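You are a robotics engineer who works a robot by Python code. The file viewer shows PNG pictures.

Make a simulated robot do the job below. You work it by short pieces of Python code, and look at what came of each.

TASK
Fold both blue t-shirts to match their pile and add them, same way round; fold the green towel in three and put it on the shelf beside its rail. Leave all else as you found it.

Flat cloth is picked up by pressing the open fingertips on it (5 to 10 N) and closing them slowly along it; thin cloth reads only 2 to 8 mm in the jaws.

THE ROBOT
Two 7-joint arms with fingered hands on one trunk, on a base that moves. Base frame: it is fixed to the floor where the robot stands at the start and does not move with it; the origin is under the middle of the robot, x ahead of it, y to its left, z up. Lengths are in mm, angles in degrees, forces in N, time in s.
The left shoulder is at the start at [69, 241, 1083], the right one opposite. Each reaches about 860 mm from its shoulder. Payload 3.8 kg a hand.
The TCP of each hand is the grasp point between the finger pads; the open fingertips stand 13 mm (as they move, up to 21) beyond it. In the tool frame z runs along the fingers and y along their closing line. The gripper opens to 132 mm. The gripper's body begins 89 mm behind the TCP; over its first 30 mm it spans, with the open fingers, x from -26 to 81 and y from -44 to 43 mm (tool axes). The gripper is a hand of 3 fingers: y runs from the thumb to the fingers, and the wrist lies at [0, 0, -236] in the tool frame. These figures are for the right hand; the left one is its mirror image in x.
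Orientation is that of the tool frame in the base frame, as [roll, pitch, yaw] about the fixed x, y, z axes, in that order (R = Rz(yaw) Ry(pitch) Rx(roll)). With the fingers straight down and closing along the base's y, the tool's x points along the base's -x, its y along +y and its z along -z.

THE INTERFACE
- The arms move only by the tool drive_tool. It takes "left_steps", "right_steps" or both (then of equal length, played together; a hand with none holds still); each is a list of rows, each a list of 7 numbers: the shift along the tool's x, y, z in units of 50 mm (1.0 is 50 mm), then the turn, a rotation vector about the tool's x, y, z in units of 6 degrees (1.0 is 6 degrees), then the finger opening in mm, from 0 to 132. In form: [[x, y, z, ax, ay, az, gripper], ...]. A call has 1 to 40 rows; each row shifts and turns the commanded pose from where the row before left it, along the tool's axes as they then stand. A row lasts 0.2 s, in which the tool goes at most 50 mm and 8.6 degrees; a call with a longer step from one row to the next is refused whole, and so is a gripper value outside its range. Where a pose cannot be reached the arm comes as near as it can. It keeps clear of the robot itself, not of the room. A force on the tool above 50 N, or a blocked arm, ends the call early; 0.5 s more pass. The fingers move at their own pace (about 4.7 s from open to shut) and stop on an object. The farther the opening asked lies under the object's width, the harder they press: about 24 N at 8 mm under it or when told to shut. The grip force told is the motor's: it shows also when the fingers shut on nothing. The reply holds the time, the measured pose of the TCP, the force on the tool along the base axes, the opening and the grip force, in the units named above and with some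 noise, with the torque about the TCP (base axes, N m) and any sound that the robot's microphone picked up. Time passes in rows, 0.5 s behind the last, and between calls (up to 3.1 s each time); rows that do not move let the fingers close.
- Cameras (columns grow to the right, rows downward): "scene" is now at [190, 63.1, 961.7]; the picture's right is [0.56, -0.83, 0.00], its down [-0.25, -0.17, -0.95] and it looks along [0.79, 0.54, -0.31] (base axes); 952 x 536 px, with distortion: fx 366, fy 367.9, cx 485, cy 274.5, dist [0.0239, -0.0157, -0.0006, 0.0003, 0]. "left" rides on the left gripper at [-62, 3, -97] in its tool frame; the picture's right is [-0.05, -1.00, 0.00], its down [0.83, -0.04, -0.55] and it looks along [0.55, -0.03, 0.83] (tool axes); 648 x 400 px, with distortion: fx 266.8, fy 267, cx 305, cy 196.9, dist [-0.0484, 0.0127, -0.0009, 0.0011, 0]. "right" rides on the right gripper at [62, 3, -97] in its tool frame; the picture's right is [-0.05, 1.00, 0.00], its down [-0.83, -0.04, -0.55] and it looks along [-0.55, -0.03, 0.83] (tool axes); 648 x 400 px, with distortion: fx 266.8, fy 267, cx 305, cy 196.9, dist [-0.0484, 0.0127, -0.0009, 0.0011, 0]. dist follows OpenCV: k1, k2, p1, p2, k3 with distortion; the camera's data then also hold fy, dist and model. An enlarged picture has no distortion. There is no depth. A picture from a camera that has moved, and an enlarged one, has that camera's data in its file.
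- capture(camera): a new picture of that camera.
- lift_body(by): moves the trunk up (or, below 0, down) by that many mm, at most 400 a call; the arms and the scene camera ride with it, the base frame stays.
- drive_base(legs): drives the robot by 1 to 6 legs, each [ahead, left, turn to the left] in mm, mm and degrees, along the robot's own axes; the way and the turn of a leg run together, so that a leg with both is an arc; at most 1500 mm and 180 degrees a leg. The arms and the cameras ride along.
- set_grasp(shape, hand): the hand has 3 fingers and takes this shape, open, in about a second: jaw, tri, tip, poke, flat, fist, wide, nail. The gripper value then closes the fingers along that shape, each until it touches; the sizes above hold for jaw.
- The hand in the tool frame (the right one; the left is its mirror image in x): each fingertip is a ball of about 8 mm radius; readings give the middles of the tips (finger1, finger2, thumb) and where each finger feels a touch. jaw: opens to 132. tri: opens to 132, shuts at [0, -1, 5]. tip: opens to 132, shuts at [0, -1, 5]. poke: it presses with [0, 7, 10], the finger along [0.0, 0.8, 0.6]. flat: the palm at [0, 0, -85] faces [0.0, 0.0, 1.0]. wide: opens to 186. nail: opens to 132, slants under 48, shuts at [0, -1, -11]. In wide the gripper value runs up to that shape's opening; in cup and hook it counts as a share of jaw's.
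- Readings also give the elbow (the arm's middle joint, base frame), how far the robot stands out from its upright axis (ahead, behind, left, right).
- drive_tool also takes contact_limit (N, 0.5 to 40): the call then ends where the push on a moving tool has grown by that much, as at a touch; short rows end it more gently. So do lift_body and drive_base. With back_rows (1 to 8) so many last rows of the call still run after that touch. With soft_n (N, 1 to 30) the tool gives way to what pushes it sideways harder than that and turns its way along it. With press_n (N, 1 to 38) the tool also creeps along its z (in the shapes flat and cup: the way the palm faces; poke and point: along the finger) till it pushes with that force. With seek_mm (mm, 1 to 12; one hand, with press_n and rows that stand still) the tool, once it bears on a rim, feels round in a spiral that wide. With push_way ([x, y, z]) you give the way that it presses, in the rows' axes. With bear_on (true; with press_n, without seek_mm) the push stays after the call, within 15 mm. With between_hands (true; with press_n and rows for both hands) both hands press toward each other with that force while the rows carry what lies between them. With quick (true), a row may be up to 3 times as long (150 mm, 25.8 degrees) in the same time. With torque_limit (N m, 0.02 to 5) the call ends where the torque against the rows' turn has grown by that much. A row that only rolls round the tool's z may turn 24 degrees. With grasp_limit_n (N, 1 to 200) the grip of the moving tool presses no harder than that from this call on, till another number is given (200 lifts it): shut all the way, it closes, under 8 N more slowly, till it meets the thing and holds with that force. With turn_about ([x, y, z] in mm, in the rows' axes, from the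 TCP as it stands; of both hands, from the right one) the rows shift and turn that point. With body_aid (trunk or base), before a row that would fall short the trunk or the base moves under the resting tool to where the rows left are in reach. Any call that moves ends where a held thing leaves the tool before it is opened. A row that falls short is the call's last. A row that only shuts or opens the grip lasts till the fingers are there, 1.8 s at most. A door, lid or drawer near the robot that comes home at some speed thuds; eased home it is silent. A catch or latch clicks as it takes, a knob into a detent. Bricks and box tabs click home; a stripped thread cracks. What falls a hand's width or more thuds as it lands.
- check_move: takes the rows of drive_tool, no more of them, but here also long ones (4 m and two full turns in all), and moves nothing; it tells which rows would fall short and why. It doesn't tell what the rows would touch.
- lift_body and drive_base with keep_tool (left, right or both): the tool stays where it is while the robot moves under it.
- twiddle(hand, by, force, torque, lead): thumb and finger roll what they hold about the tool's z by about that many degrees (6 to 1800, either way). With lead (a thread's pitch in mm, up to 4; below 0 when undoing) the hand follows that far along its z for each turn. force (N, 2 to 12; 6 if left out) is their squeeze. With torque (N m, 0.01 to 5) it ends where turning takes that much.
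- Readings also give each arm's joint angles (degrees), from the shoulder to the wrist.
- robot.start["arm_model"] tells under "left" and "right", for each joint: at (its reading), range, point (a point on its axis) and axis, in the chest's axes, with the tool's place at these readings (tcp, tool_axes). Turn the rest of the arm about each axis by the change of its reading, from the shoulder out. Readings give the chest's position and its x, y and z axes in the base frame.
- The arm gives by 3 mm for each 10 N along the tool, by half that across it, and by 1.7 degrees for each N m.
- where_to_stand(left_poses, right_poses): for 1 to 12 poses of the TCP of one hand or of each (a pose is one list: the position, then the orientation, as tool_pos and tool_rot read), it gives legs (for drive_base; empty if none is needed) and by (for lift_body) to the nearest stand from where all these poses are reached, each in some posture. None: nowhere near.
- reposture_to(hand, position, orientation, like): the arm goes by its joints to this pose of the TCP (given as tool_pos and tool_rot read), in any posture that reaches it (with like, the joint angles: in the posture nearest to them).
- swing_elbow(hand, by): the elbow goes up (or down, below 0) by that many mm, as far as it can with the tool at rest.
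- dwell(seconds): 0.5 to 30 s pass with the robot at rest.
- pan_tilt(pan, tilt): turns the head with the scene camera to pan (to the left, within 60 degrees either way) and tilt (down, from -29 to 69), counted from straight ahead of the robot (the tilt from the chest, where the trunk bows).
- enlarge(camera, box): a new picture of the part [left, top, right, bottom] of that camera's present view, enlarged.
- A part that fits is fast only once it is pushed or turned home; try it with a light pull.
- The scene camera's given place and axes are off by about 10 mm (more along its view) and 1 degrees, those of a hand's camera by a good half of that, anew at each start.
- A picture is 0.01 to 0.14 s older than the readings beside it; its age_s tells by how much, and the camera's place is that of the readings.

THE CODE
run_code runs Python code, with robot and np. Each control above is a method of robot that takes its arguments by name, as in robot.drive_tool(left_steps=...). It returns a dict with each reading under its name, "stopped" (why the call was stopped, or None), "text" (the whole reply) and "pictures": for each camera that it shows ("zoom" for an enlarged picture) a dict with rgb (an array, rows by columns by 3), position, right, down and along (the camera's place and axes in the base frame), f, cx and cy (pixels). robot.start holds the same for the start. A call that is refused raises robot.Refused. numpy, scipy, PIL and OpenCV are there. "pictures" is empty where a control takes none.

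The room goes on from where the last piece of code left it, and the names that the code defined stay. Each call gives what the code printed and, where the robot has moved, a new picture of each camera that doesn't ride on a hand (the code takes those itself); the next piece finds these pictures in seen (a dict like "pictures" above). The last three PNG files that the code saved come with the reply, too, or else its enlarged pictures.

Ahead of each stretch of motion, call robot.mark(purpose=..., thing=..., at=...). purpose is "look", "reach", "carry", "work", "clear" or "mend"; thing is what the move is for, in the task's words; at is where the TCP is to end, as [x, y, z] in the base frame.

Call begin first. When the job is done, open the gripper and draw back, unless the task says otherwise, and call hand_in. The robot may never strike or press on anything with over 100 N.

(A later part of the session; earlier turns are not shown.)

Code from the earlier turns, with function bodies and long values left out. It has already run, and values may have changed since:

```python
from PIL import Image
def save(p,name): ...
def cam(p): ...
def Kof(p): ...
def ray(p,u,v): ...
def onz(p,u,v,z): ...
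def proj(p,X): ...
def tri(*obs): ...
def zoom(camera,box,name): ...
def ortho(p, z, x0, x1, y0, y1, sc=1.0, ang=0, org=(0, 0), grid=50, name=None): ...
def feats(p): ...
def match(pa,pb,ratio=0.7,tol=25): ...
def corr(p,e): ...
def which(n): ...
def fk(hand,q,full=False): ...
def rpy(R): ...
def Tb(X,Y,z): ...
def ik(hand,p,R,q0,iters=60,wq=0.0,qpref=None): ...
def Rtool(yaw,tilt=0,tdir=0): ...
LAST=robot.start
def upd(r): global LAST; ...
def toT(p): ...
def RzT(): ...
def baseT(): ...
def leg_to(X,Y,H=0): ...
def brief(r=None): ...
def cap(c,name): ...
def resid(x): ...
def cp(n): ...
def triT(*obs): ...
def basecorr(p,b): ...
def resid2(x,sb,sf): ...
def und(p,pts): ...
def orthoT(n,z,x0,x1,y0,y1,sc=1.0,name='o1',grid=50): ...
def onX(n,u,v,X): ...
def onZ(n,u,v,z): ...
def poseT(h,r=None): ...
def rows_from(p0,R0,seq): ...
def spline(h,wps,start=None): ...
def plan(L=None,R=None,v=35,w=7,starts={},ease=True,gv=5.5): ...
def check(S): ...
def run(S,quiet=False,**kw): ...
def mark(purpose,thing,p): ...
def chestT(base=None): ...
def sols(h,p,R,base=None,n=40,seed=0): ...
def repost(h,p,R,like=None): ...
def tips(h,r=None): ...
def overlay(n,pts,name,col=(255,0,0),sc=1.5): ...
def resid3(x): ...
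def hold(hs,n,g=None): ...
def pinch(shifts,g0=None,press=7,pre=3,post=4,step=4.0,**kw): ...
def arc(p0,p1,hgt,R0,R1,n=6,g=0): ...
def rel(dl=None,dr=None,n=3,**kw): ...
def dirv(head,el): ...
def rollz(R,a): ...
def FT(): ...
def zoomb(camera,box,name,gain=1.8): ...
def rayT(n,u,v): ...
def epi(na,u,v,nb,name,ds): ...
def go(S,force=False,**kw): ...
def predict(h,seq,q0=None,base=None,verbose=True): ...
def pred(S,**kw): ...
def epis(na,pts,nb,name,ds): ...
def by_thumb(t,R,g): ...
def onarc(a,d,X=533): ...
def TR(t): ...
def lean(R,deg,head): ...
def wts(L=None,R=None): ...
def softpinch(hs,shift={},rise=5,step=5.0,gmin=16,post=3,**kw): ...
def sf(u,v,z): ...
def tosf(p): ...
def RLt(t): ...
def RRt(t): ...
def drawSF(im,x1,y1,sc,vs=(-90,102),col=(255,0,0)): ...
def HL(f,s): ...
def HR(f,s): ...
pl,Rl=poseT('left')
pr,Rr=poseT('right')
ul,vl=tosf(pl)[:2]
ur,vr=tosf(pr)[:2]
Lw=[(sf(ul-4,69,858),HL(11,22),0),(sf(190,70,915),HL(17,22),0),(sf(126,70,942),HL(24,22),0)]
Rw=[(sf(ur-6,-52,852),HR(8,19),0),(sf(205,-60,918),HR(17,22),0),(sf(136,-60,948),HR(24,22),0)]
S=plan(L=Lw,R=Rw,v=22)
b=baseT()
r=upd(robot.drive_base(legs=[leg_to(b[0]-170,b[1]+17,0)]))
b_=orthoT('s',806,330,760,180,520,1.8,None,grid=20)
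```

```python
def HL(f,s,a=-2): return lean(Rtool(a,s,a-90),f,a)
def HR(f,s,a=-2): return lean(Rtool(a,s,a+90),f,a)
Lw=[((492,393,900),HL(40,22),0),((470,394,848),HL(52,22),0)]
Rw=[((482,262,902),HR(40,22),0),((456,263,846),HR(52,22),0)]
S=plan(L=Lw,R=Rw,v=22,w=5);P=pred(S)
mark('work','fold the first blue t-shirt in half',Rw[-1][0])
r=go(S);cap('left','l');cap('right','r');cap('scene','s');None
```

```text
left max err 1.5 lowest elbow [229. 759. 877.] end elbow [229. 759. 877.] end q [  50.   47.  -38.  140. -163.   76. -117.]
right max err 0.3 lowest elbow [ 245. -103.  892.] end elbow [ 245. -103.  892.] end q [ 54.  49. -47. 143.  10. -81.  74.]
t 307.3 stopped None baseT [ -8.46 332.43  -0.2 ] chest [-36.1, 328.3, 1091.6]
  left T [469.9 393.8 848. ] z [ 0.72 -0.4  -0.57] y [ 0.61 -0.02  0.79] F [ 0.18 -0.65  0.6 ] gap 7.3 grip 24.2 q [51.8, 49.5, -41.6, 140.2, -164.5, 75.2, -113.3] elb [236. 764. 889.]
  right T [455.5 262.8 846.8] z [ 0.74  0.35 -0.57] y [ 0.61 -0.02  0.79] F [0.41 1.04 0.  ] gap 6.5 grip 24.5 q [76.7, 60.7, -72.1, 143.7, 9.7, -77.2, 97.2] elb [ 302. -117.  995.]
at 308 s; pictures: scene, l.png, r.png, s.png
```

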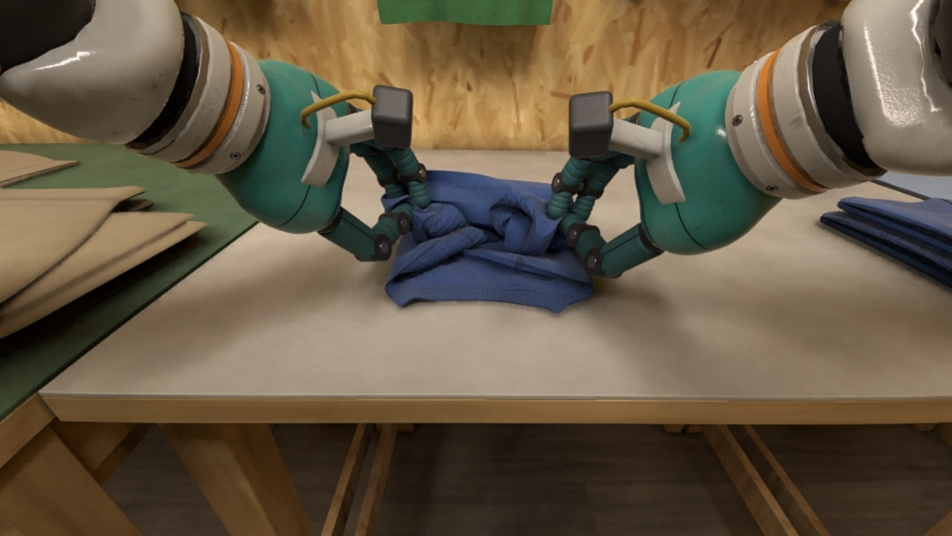

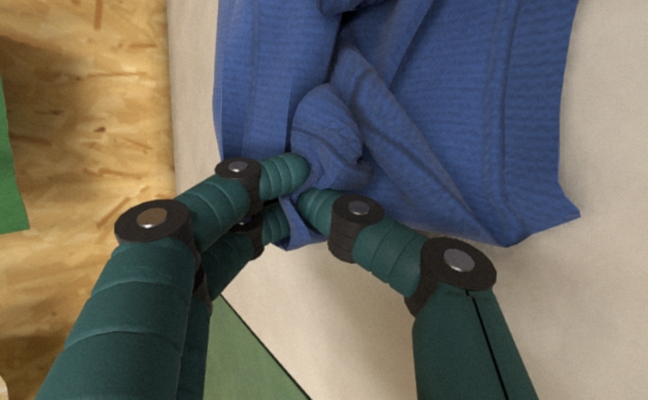

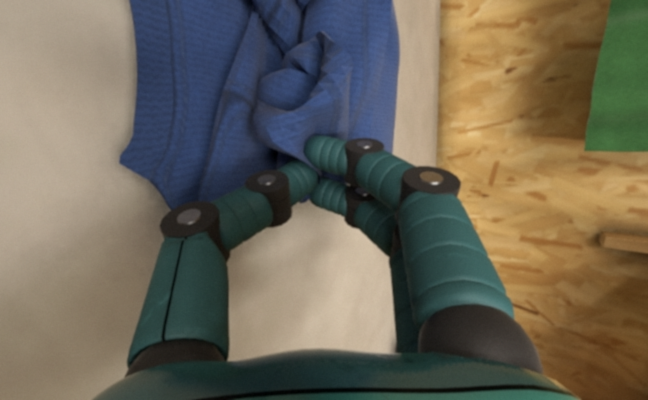

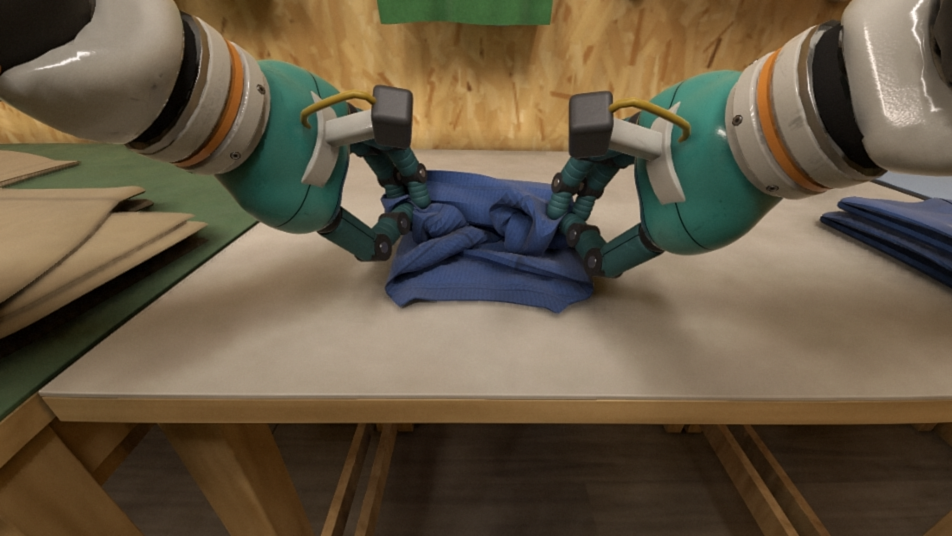

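```python
for n,u,v in [('s',440,171),('s',490,177),('s',540,183),('r',398,40),('r',395,100),('r',390,5),('l',215,100),('l',218,10)]:
    o,w=rayT(n,u,v);print(n,u,v,o.round(0),[ (x,(o+w*(x-o[0])/w[0])[1:].round(0).tolist()) for x in (560,600,640,680)])
```

```text
s 440 171 [177. 337. 962.] [(560, [380.0, 859.0]), (600, [384.0, 849.0]), (640, [389.0, 838.0]), (680, [393.0, 827.0])]
s 490 177 [177. 337. 962.] [(560, [328.0, 854.0]), (600, [327.0, 843.0]), (640, [326.0, 832.0]), (680, [325.0, 820.0])]
s 540 183 [177. 337. 962.] [(560, [275.0, 849.0]), (600, [268.0, 837.0]), (640, [262.0, 825.0]), (680, [255.0, 813.0])]
r 398 40 [356. 282. 925.] [(560, [341.0, 852.0]), (600, [353.0, 838.0]), (640, [364.0, 823.0]), (680, [376.0, 809.0])]
r 395 100 [356. 282. 925.] [(560, [301.0, 850.0]), (600, [305.0, 835.0]), (640, [308.0, 820.0]), (680, [312.0, 805.0])]
r 390 5 [356. 282. 925.] [(560, [365.0, 846.0]), (600, [381.0, 831.0]), (640, [398.0, 816.0]), (680, [414.0, 800.0])]
l 215 100 [380. 372. 920.] [(560, [343.0, 855.0]), (600, [337.0, 840.0]), (640, [330.0, 826.0]), (680, [324.0, 811.0])]
l 218 10 [380. 372. 920.] [(560, [288.0, 852.0]), (600, [269.0, 837.0]), (640, [250.0, 822.0]), (680, [232.0, 807.0])]
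at 308 s; pictures: none, as the robot has not moved
```

```python
pl,Rl=poseT('left');pr,Rr=poseT('right')
Lw=[(pl+[0,0,-4],Rl,30),(pl+[-14,20,4],Rl,44),(pl+[-5,45,45],HL(44,22),52),((545,405,930),HL(22,20),58),((612,386,915),HL(8,18),60)]
Rw=[(pr+[0,0,-4],Rr,30),(pr+[-14,-20,4],Rr,44),(pr+[-2,-45,45],HR(44,22),52),((545,250,930),HR(22,20),58),((612,266,915),HR(8,18),60)]
S=plan(L=Lw,R=Rw,v=30,w=6,gv=6);P=pred(S)
for k in range(0,len(P['left']),2): print(P['left'][k][2].round(0),P['left'][k][3].round(0))
print(check(S))
```

```text
left max err 3.6 lowest elbow [144. 582. 769.] end elbow [373. 589. 969.] end q [  86.   23.  -13.   77. -129.  112. -142.]
right max err 15.7 lowest elbow [ 68. 146. 763.] end elbow [371.  62. 967.] end q [  85.   24.  -13.   79.   50. -111.   43.]
[227. 758. 875.] [302. 490. 984.]
[224. 757. 872.] [303. 490. 982.]
[223. 757. 871.] [303. 490. 981.]
[207. 757. 860.] [294. 498. 983.]
[144. 582. 769.] [ 301.  524. 1017.]
[244. 628. 820.] [ 348.  524. 1080.]
[311. 638. 883.] [ 424.  500. 1123.]
[351. 615. 932.] [ 512.  476. 1143.]
[373. 589. 969.] [ 583.  460. 1138.]
right hand would fall short: row 8, 9 (row 8: joint 4 at its end (1 is at the shoulder); short by 12.0 mm and 0.0 degrees; another posture of the arm reaches the last pose; with body_aid the robot looks for a place from which the rows are in reach)
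left fingertips at the last pose, as now bent (base frame): [[533.0, 488.0, 916.0], [531.0, 511.0, 908.0], [520.0, 499.0, 914.0]]
right fingertips at the last pose, as now bent (base frame): [[551.0, 395.0, 916.0], [557.0, 372.0, 909.0], [544.0, 381.0, 914.0]]
at 308 s; pictures: scene
```

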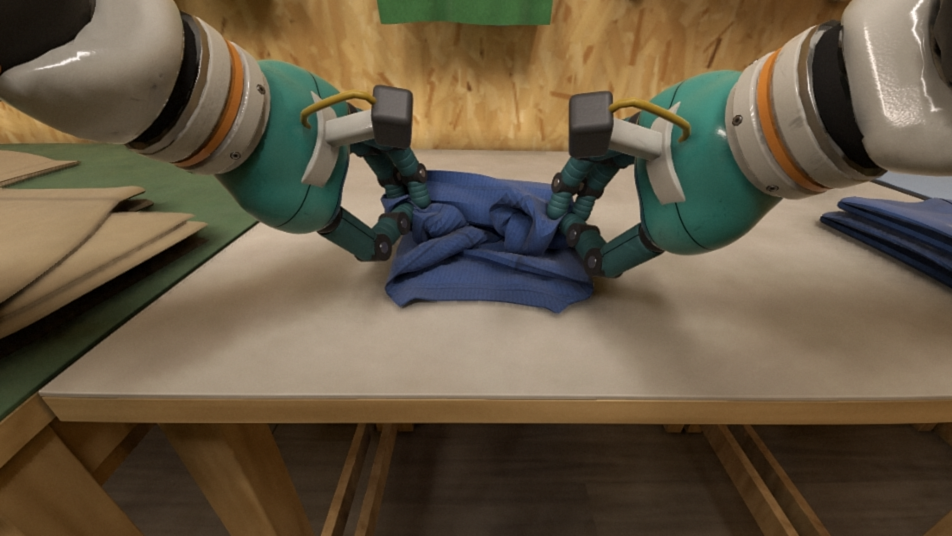

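```python
Lw=[(pl+[0,0,-3],HL(50,22),28),(pl+[-10,12,4],HL(42,22),46),(pl+[-12,26,42],HL(30,22),54),((535,400,925),HL(18,20),58),((612,386,915),HL(8,18),60)]
Rw=[(pr+[0,0,-3],HR(50,22),28),(pr+[-10,-12,4],HR(42,22),46),(pr+[-12,-26,42],HR(29,22),54),((530,255,925),HR(18,20),58),((612,266,915),HR(8,18),60)]
S=plan(L=Lw,R=Rw,v=30,w=6,gv=6);P=pred(S)
for k in range(0,len(P['left']),2): print(P['left'][k][2].round(0),P['left'][k][3].round(0),P['right'][k][2].round(0),P['right'][k][0].round(0))
print(check(S))
```

```text
left max err 2.1 lowest elbow [228. 759. 878.] end elbow [ 380.  643. 1017.] end q [  92.   37.  -34.   77. -109.   98. -134.]
right max err 0.3 lowest elbow [236. -91. 875.] end elbow [ 377.   20. 1001.] end q [  89.   34.  -28.   79.   66. -101.   49.]
[228. 759. 878.] [302. 489. 984.] [ 259. -110.  915.] [ 59.  53. -52. 143.  11. -80.  79.]
[230. 759. 879.] [302. 488. 983.] [ 259. -110.  916.] [ 59.  53. -52. 143.  12. -80.  79.]
[233. 759. 881.] [305. 488. 986.] [ 260. -110.  917.] [ 59.  53. -51. 143.  14. -80.  79.]
[241. 762. 891.] [ 312.  494. 1002.] [ 258. -110.  914.] [ 58.  52. -45. 143.  22. -83.  77.]
[256. 768. 912.] [ 329.  505. 1036.] [250. -92. 887.] [ 54.  46. -30. 142.  36. -92.  68.]
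[296. 754. 948.] [ 372.  507. 1098.] [294. -76. 921.] [  64.   45.  -22.  135.   57. -101.   69.]
[333. 720. 974.] [ 442.  489. 1130.] [331. -46. 950.] [  74.   42.  -23.  118.   62. -103.   65.]
[362. 680. 998.] [ 522.  472. 1141.] [359. -11. 978.] [  83.   38.  -26.   97.   65. -102.   57.]
[ 380.  643. 1017.] [ 583.  460. 1138.] [ 377.   20. 1001.] [  89.   34.  -28.   79.   66. -101.   49.]
every row is in reach
left fingertips at the last pose, as now bent (base frame): [[533.0, 488.0, 916.0], [531.0, 511.0, 908.0], [520.0, 499.0, 913.0]]
right fingertips at the last pose, as now bent (base frame): [[551.0, 394.0, 916.0], [557.0, 372.0, 908.0], [544.0, 381.0, 913.0]]
at 308 s; pictures: scene
```

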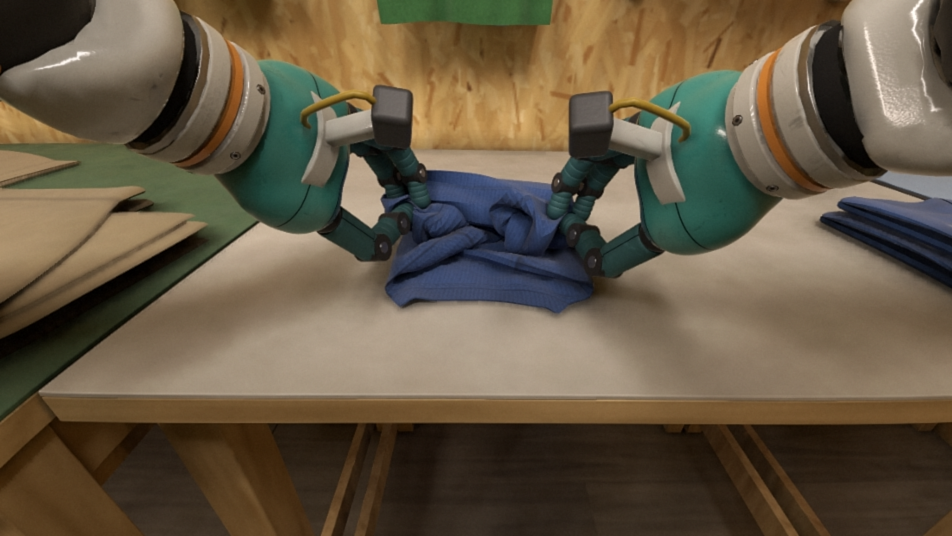

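```python
mark('reach','fold edge of the first blue t-shirt',Rw[-1][0])
r=go(S);cap('left','l');cap('right','r');cap('scene','s')
a=orthoT('r',820,360,720,190,470,1.8,None,grid=20);c=orthoT('l',820,360,720,190,470,1.8,None,grid=20)
Image.fromarray(np.clip(np.concatenate([a,c],1)*1.4,0,255).astype(np.uint8)).save('o1.png')
```

```text
t 311.4 stopped None baseT [ -8.56 332.45  -0.2 ] chest [-36.2, 328.3, 1091.1]
  left T [611.6 386.1 914.1] z [ 0.11 -0.31 -0.94] y [ 0.99 -0.04  0.13] F [-0.14 -0.18  0.1 ] gap 58.0 grip 0.0 q [93.4, 38.6, -37.4, 77.0, -105.2, 95.5, -133.3] elb [ 381.  649. 1027.]
  right T [612.1 265.8 913.8] z [ 0.14  0.31 -0.94] y [ 0.99 -0.03  0.14] F [-0.12  0.43  0.  ] gap 58.0 grip 0.0 q [97.5, 44.8, -48.4, 79.2, 82.5, -87.5, 52.8] elb [ 379.  -14. 1056.]
at 311 s; pictures: scene, r.png, s.png, o1.png
```

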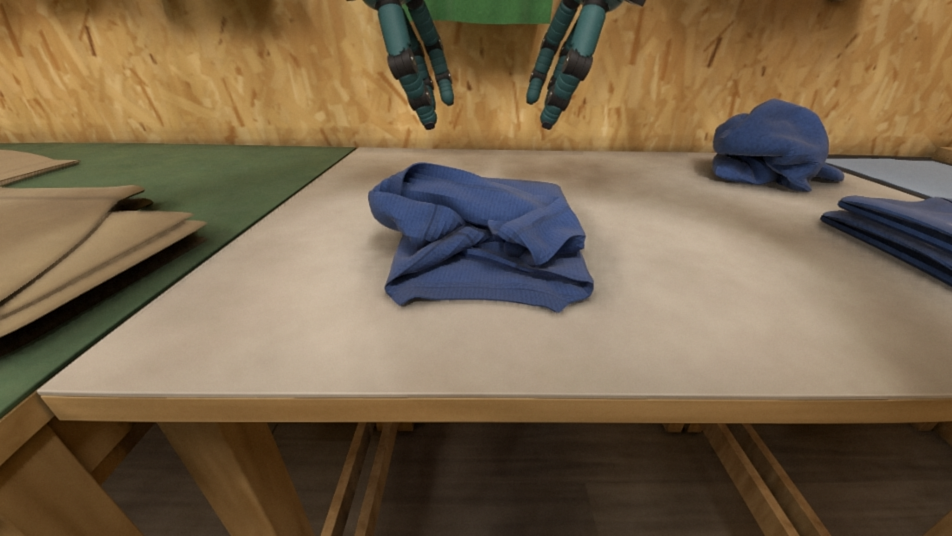

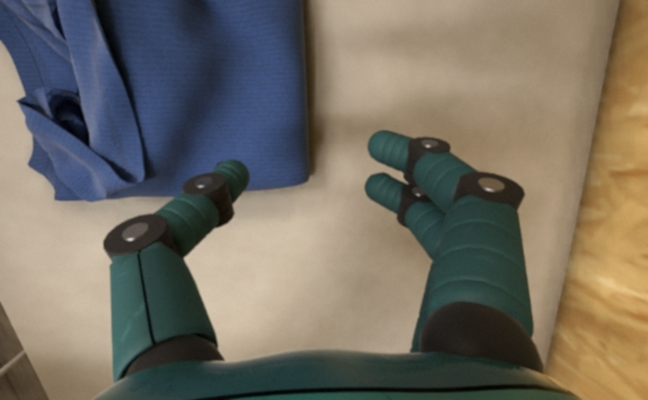

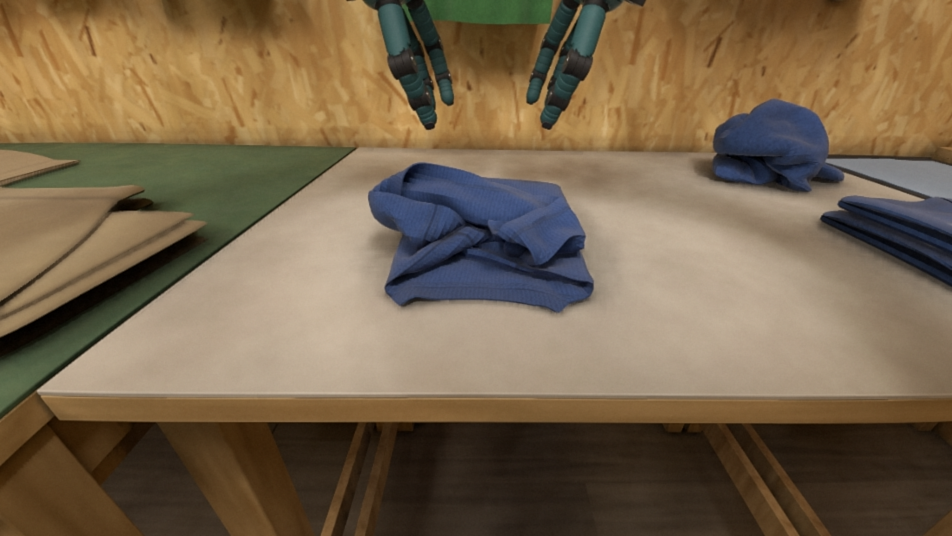

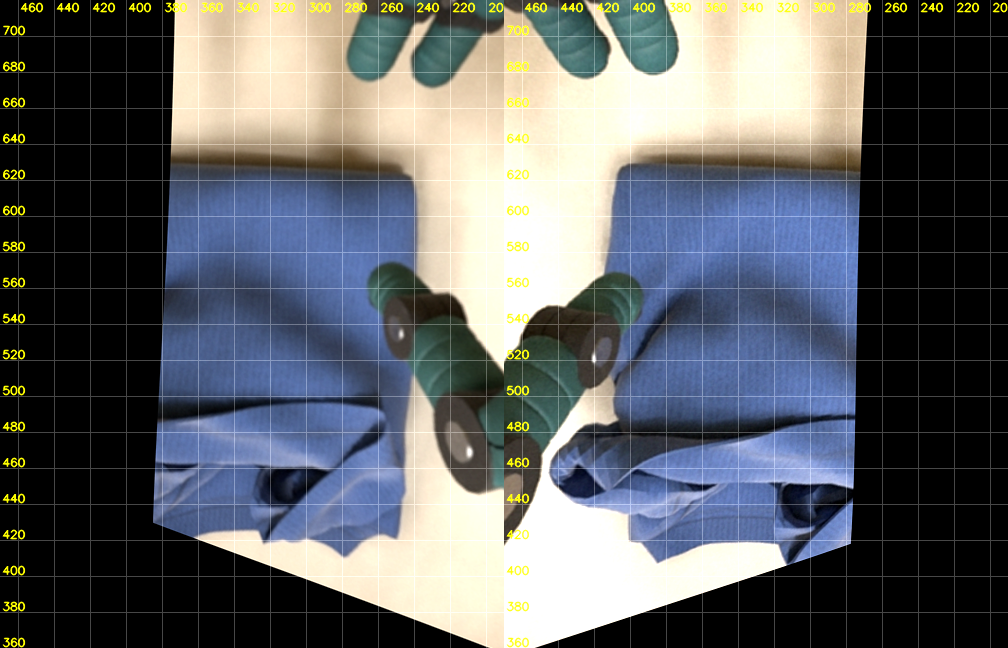

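```python
Lw=[((619,380,860),HL(4,16),44),((619,380,827),HL(2,16),42)]
Rw=[((615,268,860),HR(4,16),44),((615,268,827),HR(2,16),42)]
S=plan(L=Lw,R=Rw,v=26);P=pred(S)
mark('reach','fold edge of the first blue t-shirt',Rw[-1][0])
r=go(S);cap('left','l');cap('right','r');print(tips('left'),tips('right'))
```

```text
left max err 0.3 lowest elbow [379. 623. 999.] end elbow [379. 623. 999.] end q [  91.   33.  -42.   66. -108.   91. -139.]
right max err 0.3 lowest elbow [ 379.    9. 1022.] end elbow [ 379.    9. 1022.] end q [ 94.  39. -52.  70.  81. -85.  48.]
t 313.0 stopped None baseT [ -8.56 332.45  -0.2 ] chest [-36.2, 328.3, 1091.5]
  left T [619.6 379.8 826.6] z [ 0.03 -0.28 -0.96] y [ 1.   -0.03  0.04] F [ 0.39 -0.08  0.3 ] gap 41.1 grip 0.1 q [90.4, 32.6, -41.4, 65.4, -107.9, 91.4, -138.6] elb [379. 622. 998.]
  right T [614.8 266.9 827.5] z [ 0.05  0.27 -0.96] y [ 1.   -0.04  0.04] F [-0.02  0.41  0.2 ] gap 41.9 grip 0.0 q [93.7, 39.4, -53.0, 70.1, 81.1, -84.4, 48.7] elb [ 379.    8. 1024.]
[[647.73 366.24 825.86]
 [650.19 389.05 818.99]
 [589.22 379.39 821.77]] [[644.02 278.89 826.5 ]
 [645.41 255.84 819.28]
 [585.28 268.61 822.69]]
at 313 s; pictures: scene, l.png, r.png
```

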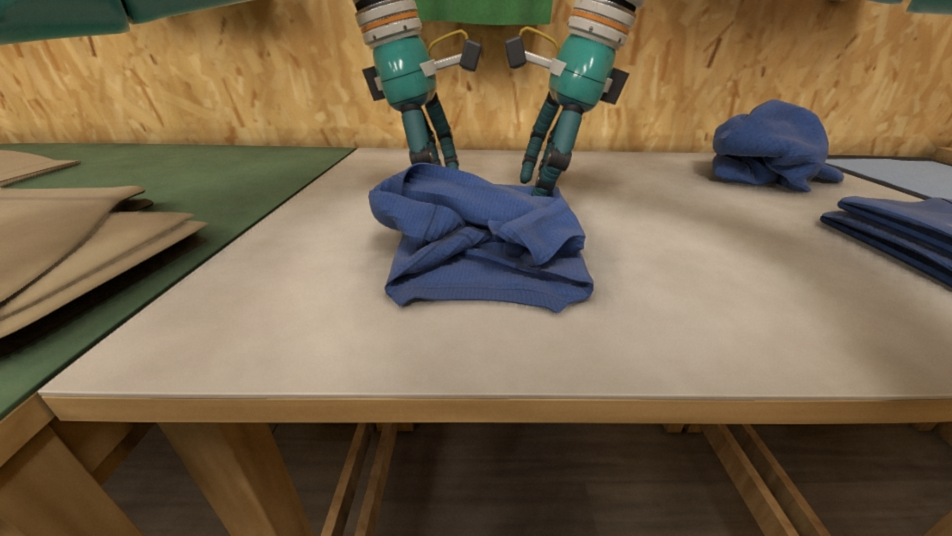

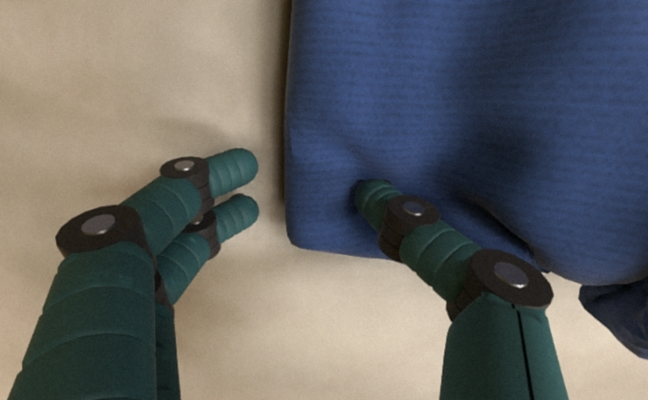

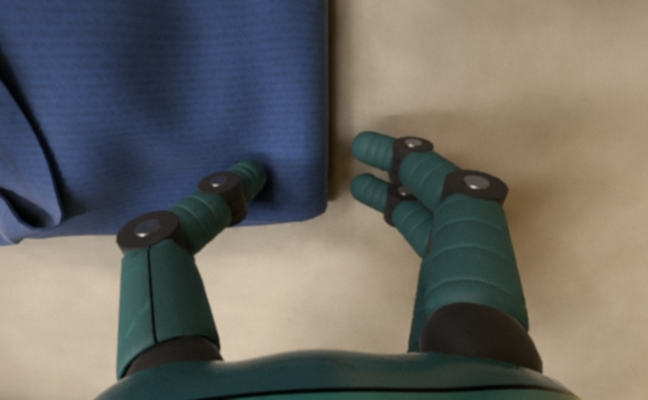

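```python
r=rel(dl=(-2,0,-7),dr=(-2,0,-8),n=2,contact_limit=3);print(tips('left'),tips('right'))
```

```text
t 314.3 stopped stopped in row 2 (left hand): the force on the tool changed by as much as was asked; the commanded pose now lies on the row's line, as far along as the tool got baseT [ -8.56 332.45  -0.2 ] chest [-36.4, 328.3, 1091.5]
  left T [618.  379.8 823.1] z [ 0.02 -0.28 -0.96] y [ 1.   -0.03  0.03] F [ 1.1  -0.12  2.2 ] gap 41.9 grip 0.1 q [90.0, 32.7, -41.6, 65.8, -107.9, 91.1, -138.4] elb [379. 623. 996.]
  right T [613.5 267.4 820.8] z [ 0.05  0.27 -0.96] y [ 1.   -0.04  0.04] F [0.08 0.39 1.5 ] gap 41.6 grip 0.0 q [93.1, 39.2, -53.1, 70.2, 80.7, -83.9, 48.6] elb [ 378.    8. 1020.]
[[646.09 366.25 822.31]
 [648.56 389.06 815.44]
 [587.59 379.43 818.32]] [[642.72 279.42 819.77]
 [644.07 256.38 812.51]
 [583.97 269.23 816.04]]
at 314 s; pictures: scene
```

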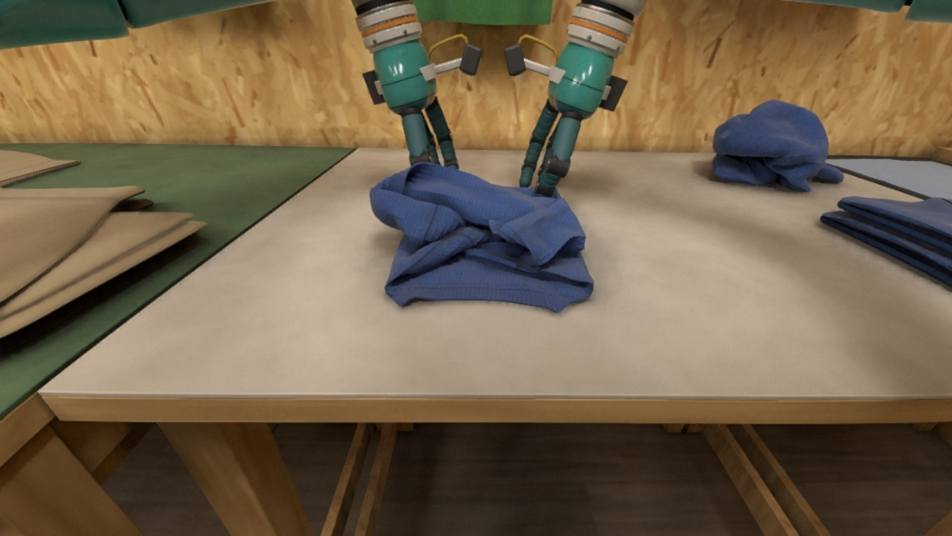

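```python
mark('carry','first blue t-shirt to the pile',(350,-146,860))
r=softpinch(['left','right'],shift={'left':(-20,0,-1),'right':(-20,0,0)},rise=5,gmin=15);cap('left','l');cap('right','r');print(LAST['left_fingertips'],LAST['right_fingertips'])
```

```text
t 316.7 stopped None baseT [ -8.56 332.45  -0.2 ] chest [-36.2, 328.4, 1091.5]
  left T [606.7 379.4 826.5] z [ 0.03 -0.28 -0.96] y [ 1.   -0.03  0.04] F [-0.02 -0.1   0.1 ] gap 11.4 grip 24.2 q [88.9, 34.0, -41.5, 70.2, -107.6, 91.9, -135.8] elb [375. 632. 993.]
  right T [601.3 267.6 825.6] z [ 0.05  0.27 -0.96] y [ 1.   -0.04  0.04] F [0.22 1.08 0.2 ] gap 15.1 grip 24.1 q [92.2, 40.8, -52.6, 74.8, 80.6, -84.5, 51.4] elb [ 375.   -2. 1019.]
[[-12.3, 9.1, 3.2], [11.9, 8.4, 3.5], [-0.4, -7.1, 0.4]] [[12.3, 10.7, 3.3], [-11.5, 11.0, 3.4], [-0.3, -8.6, 0.8]]
at 317 s; pictures: scene, l.png, r.png
```

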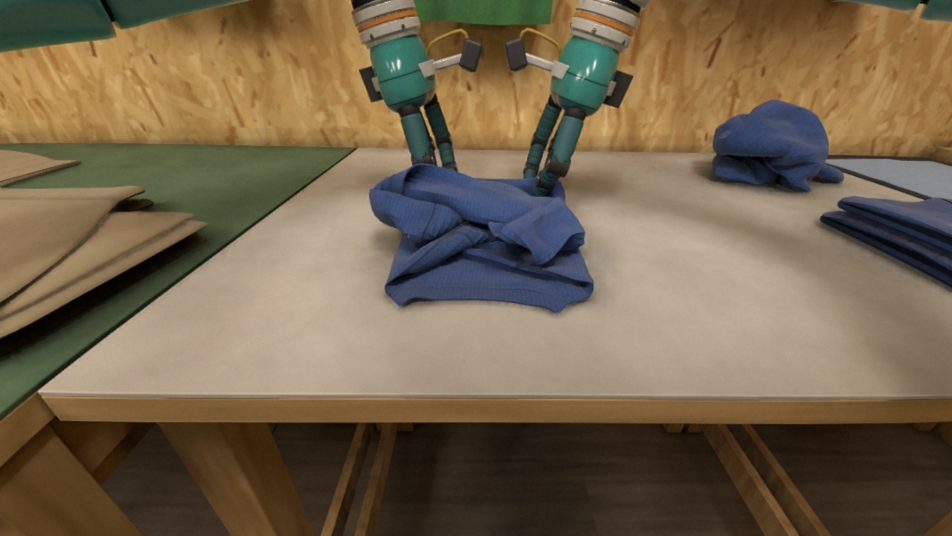

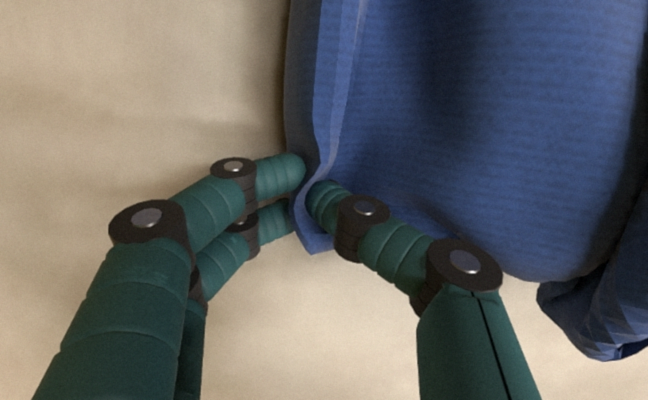

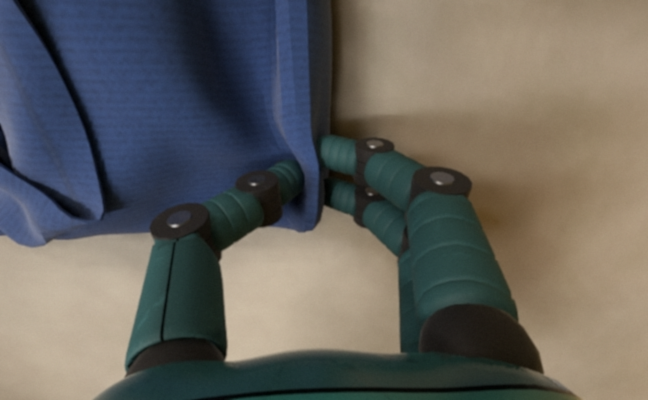

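```python
pl,Rl=poseT('left');pr,Rr=poseT('right')
Lw=[((592,381,900),HL(4,16),0),((578,384,1010),HL(8,16),0),((590,388,1118),HL(16,16),0)]
Rw=[((587,269,900),HR(4,16),0),((574,272,1010),HR(8,16),0),((586,276,1118),HR(16,16),0)]
S=plan(L=Lw,R=Rw,v=26);P=pred(S)
r=go(S)
if r and not r['stopped']: cap('scene','s');cap('left','l')
```

```text
left max err 0.2 lowest elbow [376. 636. 996.] end elbow [ 389.  634. 1141.] end q [ 113.   41.  -33.   77. -101.  109. -127.]
right max err 0.2 lowest elbow [ 375.   -5. 1024.] end elbow [ 380.    9. 1169.] end q [ 118.   46.  -44.   79.   87. -102.   59.]
t 320.2 stopped None baseT [ -8.56 332.45  -0.2 ] chest [-36.0, 328.4, 1092.0]
  left T [ 590.5  387.7 1117.8] z [ 0.26 -0.28 -0.92] y [ 0.96 -0.03  0.28] F [-0.26 -0.25 -0.7 ] gap 9.4 grip 23.8 q [118.8, 47.7, -46.7, 77.0, -90.4, 100.4, -126.4] elb [ 378.  655. 1175.]
  right T [ 586.8  274.8 1117.8] z [ 0.27  0.27 -0.92] y [ 0.96 -0.04  0.27] F [ 0.28  1.37 -0.4 ] gap 13.8 grip 23.8 q [117.9, 46.4, -44.6, 78.7, 86.9, -102.0, 59.1] elb [ 380.    7. 1170.]
at 321 s; pictures: scene, s.png, l.png
```

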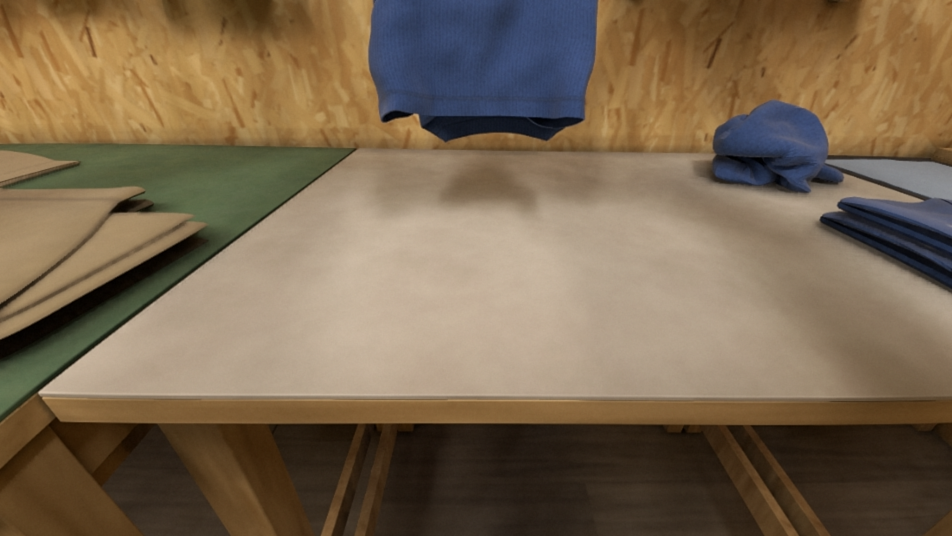

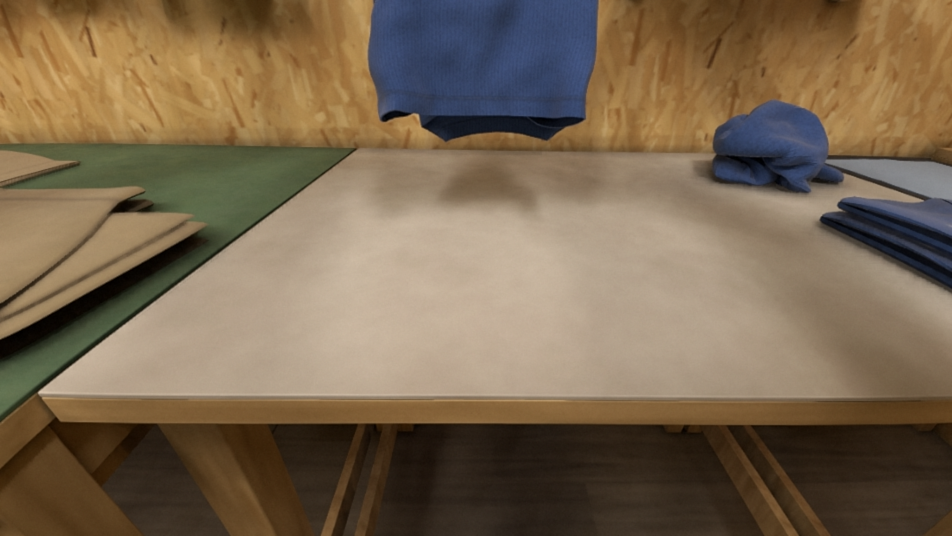

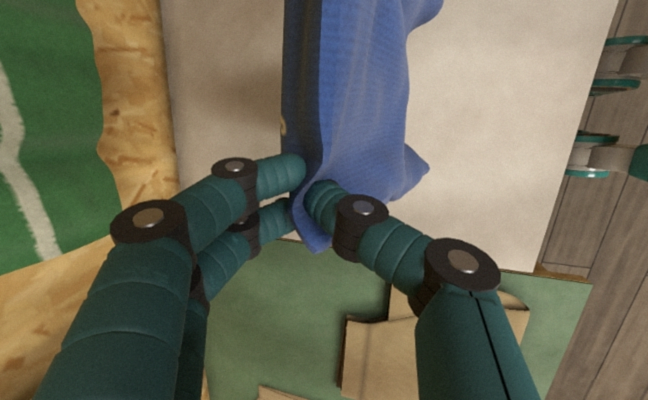

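```python
print(onX('s',445,141,600),onX('s',547,139,600),onX('s',382,120,555),onX('s',585,119,560))
r=upd(robot.drive_base(legs=[leg_to(-115,-145,0)]));brief(r)
cap('scene','s');cap('left','l');cap('right','r');None
```

```text
[600. 377. 882.] [600. 265. 886.] [555. 432. 908.] [560. 237. 912.]
t 325.6 stopped None baseT [-111.16 -141.01    0.4 ] chest [-45.5, -154.3, 1091.9]
  left T [ 485.2  -82.7 1118.3] z [ 0.26 -0.28 -0.92] y [ 0.96 -0.03  0.28] F [ 0.25 -0.77 -0.2 ] gap 9.4 grip 24.1 q [118.8, 47.8, -46.6, 77.2, -90.4, 100.5, -126.3] elb [ 273.  186. 1175.]
  right T [ 483.  -195.7 1118.5] z [ 0.27  0.27 -0.92] y [ 0.96 -0.03  0.28] F [-0.08  0.63 -0.4 ] gap 13.8 grip 24.5 q [118.0, 46.4, -44.6, 78.6, 86.8, -102.0, 59.1] elb [ 276. -462. 1170.]
at 327 s; pictures: scene, s.png, l.png, r.png
```

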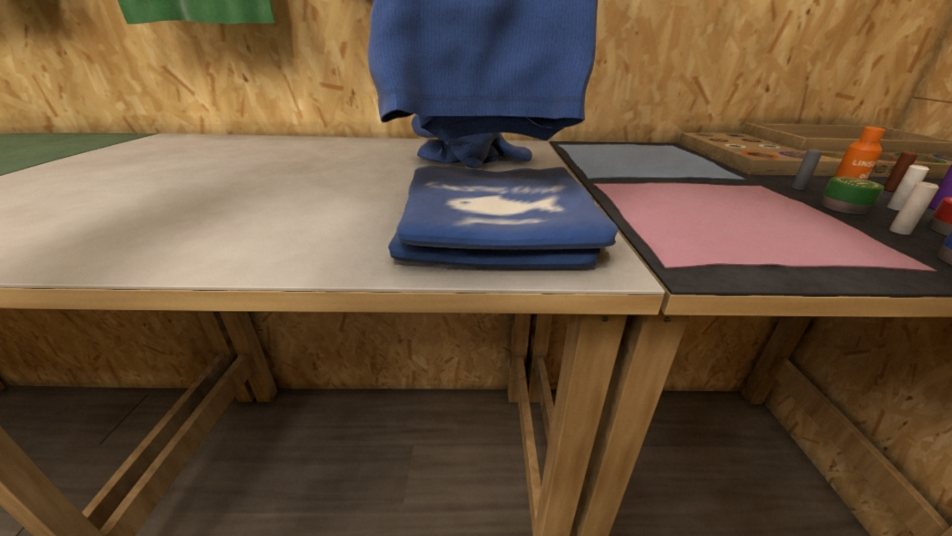

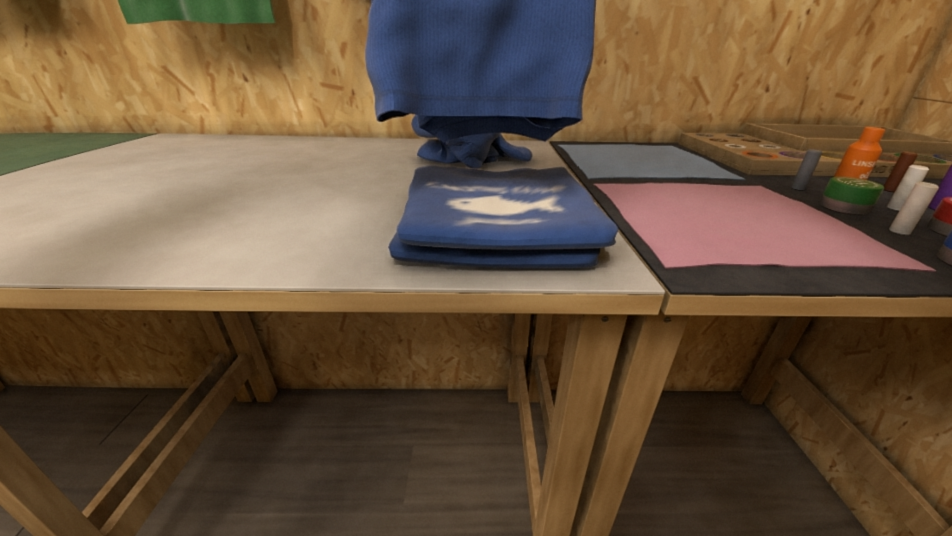

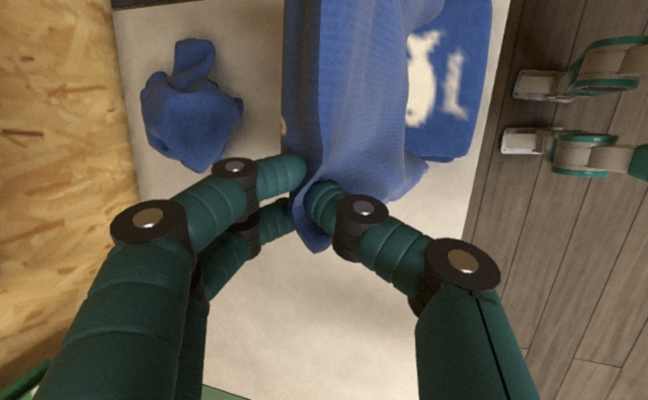

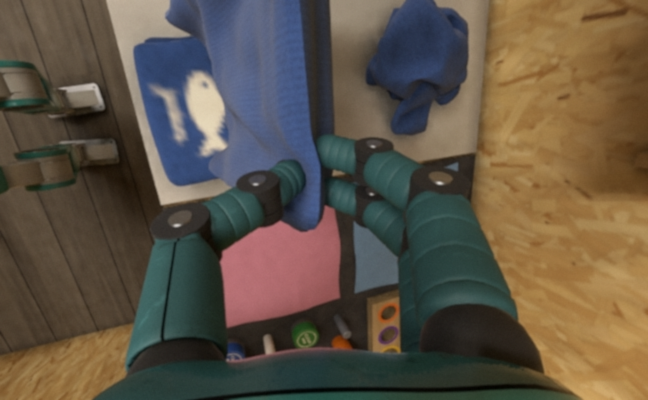

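```python
for uv in [(416,167),(566,169),(399,236),(616,240)]: print(uv,onZ('s',*uv,834))
for uv in [(392,260),(597,267)]: print(uv,onZ('s',*uv,804))
print(onZ('s',665,294,800),onZ('s',300,291,800))
a=orthoT('r',832,300,620,-290,10,1.8,None,grid=20);c=orthoT('l',832,300,620,-290,10,1.8,None,grid=20);b=orthoT('s',834,300,620,-290,10,1.8,None,grid=20)
Image.fromarray(np.clip(np.concatenate([a,b,c],1)*1.3,0,255).astype(np.uint8)).save('o1.png')
print(onX('s',445,141,497),onX('s',547,139,497),onX('s',380,120,452),onX('s',583,119,457))
```

```text
(416, 167) [568.8 -43.7 834. ]
(566, 169) [ 573.1 -245.6  834. ]
(399, 236) [350.5 -64.1 834. ]
(616, 240) [ 349.6 -243.6  834. ]
(392, 260) [364.3 -52.1 804. ]
(597, 267) [ 357.3 -235.3  804. ]
[ 321.5 -281.4  800. ] [318.1  10.8 800. ]
[497. -91. 881.] [ 497. -203.  886.] [452. -33. 908.] [ 457. -229.  912.]
at 327 s; pictures: o1.png
```

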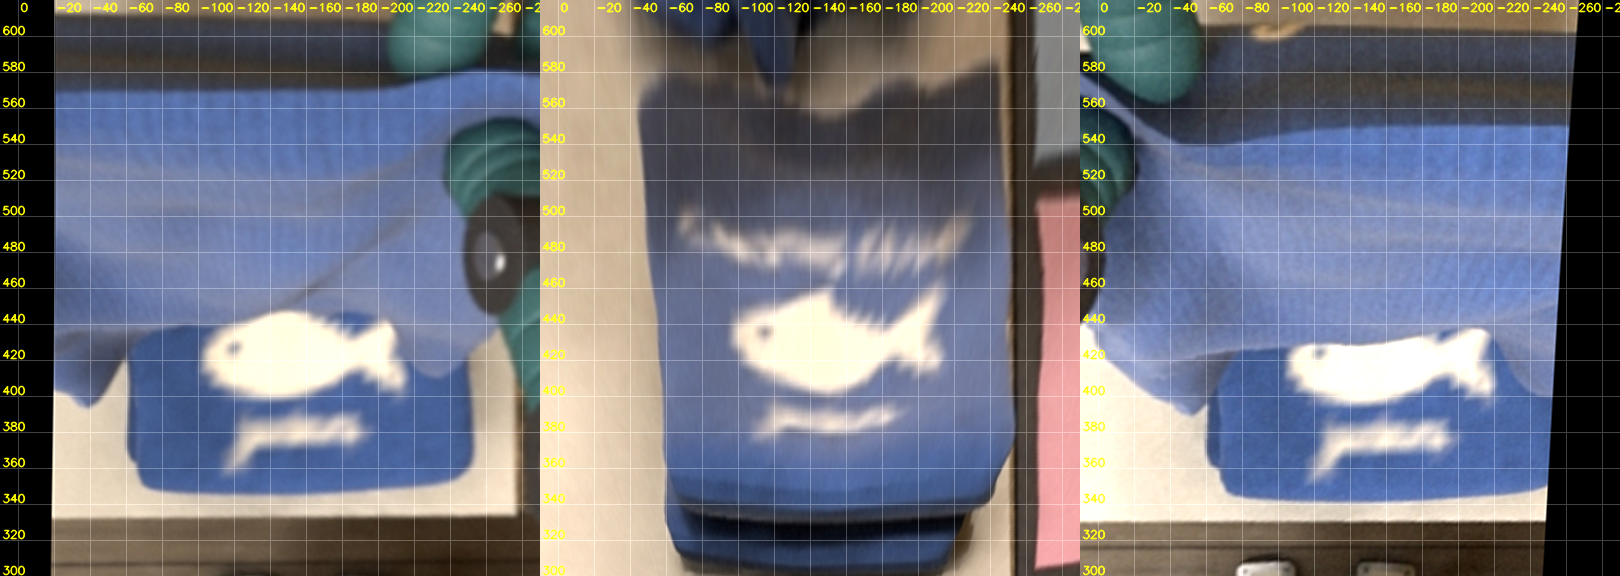

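```python
def both(seq,yc,half,s,a=1,g=0):
    Lw=[];Rw=[];t=np.radians(a)
    for e in seq:
        X,z,f=e[:3];gg=e[3] if len(e)>3 else g;hh=e[4] if len(e)>4 else half
        Lw.append(((X-hh*np.sin(t),yc+hh*np.cos(t),z),HL(f,s,a),gg));Rw.append(((X+hh*np.sin(t),yc-hh*np.cos(t),z),HR(f,s,a),gg))
    return Lw,Rw
Lw,Rw=both([(558,1096,19),(545,1058,22),(488,995,30),(425,930,40),(378,884,47),(354,863,50)],-151,57,16)
S=plan(L=Lw,R=Rw,v=[24,16,20,20,18,14],w=5);P=pred(S);print(len(S['left']));print(check(S))
```

```text
left max err 0.0 lowest elbow [227. 263. 992.] end elbow [227. 263. 992.] end q [  82.   53.  -69.  142. -162.   90.  -84.]
right max err 0.3 lowest elbow [ 179. -563.  925.] end elbow [ 179. -563.  925.] end q [ 64.  50. -51. 143.  17. -89.  78.]
22
every row is in reach
left fingertips at the last pose, as now bent (base frame): [[373.0, -32.0, 870.0], [374.0, -9.0, 865.0], [361.0, -23.0, 857.0]]
right fingertips at the last pose, as now bent (base frame): [[394.0, -119.0, 871.0], [404.0, -140.0, 867.0], [384.0, -133.0, 855.0]]
at 327 s; pictures: scene
```

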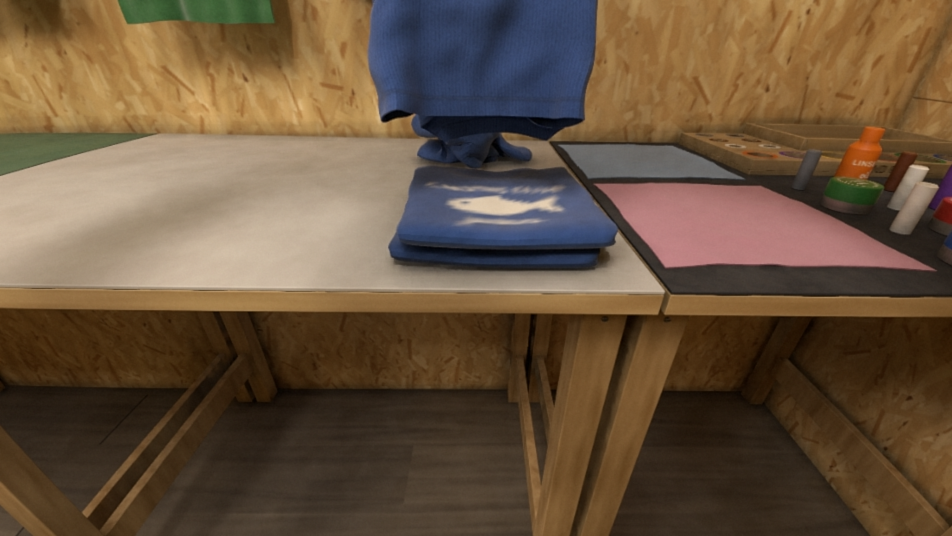

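```python
Lw,Rw=both([(585,1092,24),(580,1046,26),(520,995,32),(448,937,40)],-151,57,16)
S=plan(L=Lw,R=Rw,v=[24,16,20,20],w=5);P=pred(S)
mark('carry','first blue t-shirt onto the pile',(355,-208,863))
r=go(S);cap('left','l');cap('right','r');None
```

```text
left max err 0.3 lowest elbow [ 247.  259. 1062.] end elbow [ 247.  259. 1062.] end q [  94.   56.  -57.  122. -129.   79.  -99.]
right max err 0.0 lowest elbow [ 235. -560. 1049.] end elbow [ 235. -560. 1049.] end q [ 89.  58. -52. 123.  52. -78.  75.]
t 330.7 stopped None baseT [-111.11 -140.72    0.4 ] chest [-45.1, -152.7, 1091.3]
  left T [446.8 -93.2 936.4] z [ 0.62 -0.27 -0.74] y [0.77 0.01 0.64] F [-0.   -0.51  0.3 ] gap 7.0 grip 23.4 q [94.6, 56.3, -57.4, 122.1, -128.9, 78.9, -98.8] elb [ 247.  261. 1064.]
  right T [ 449.2 -206.5  936.7] z [ 0.61  0.29 -0.74] y [0.77 0.01 0.64] F [ 0.49  1.43 -0.2 ] gap 13.5 grip 23.5 q [89.0, 58.2, -51.1, 122.8, 52.1, -78.4, 75.0] elb [ 235. -558. 1047.]
at 331 s; pictures: scene, l.png, r.png
```

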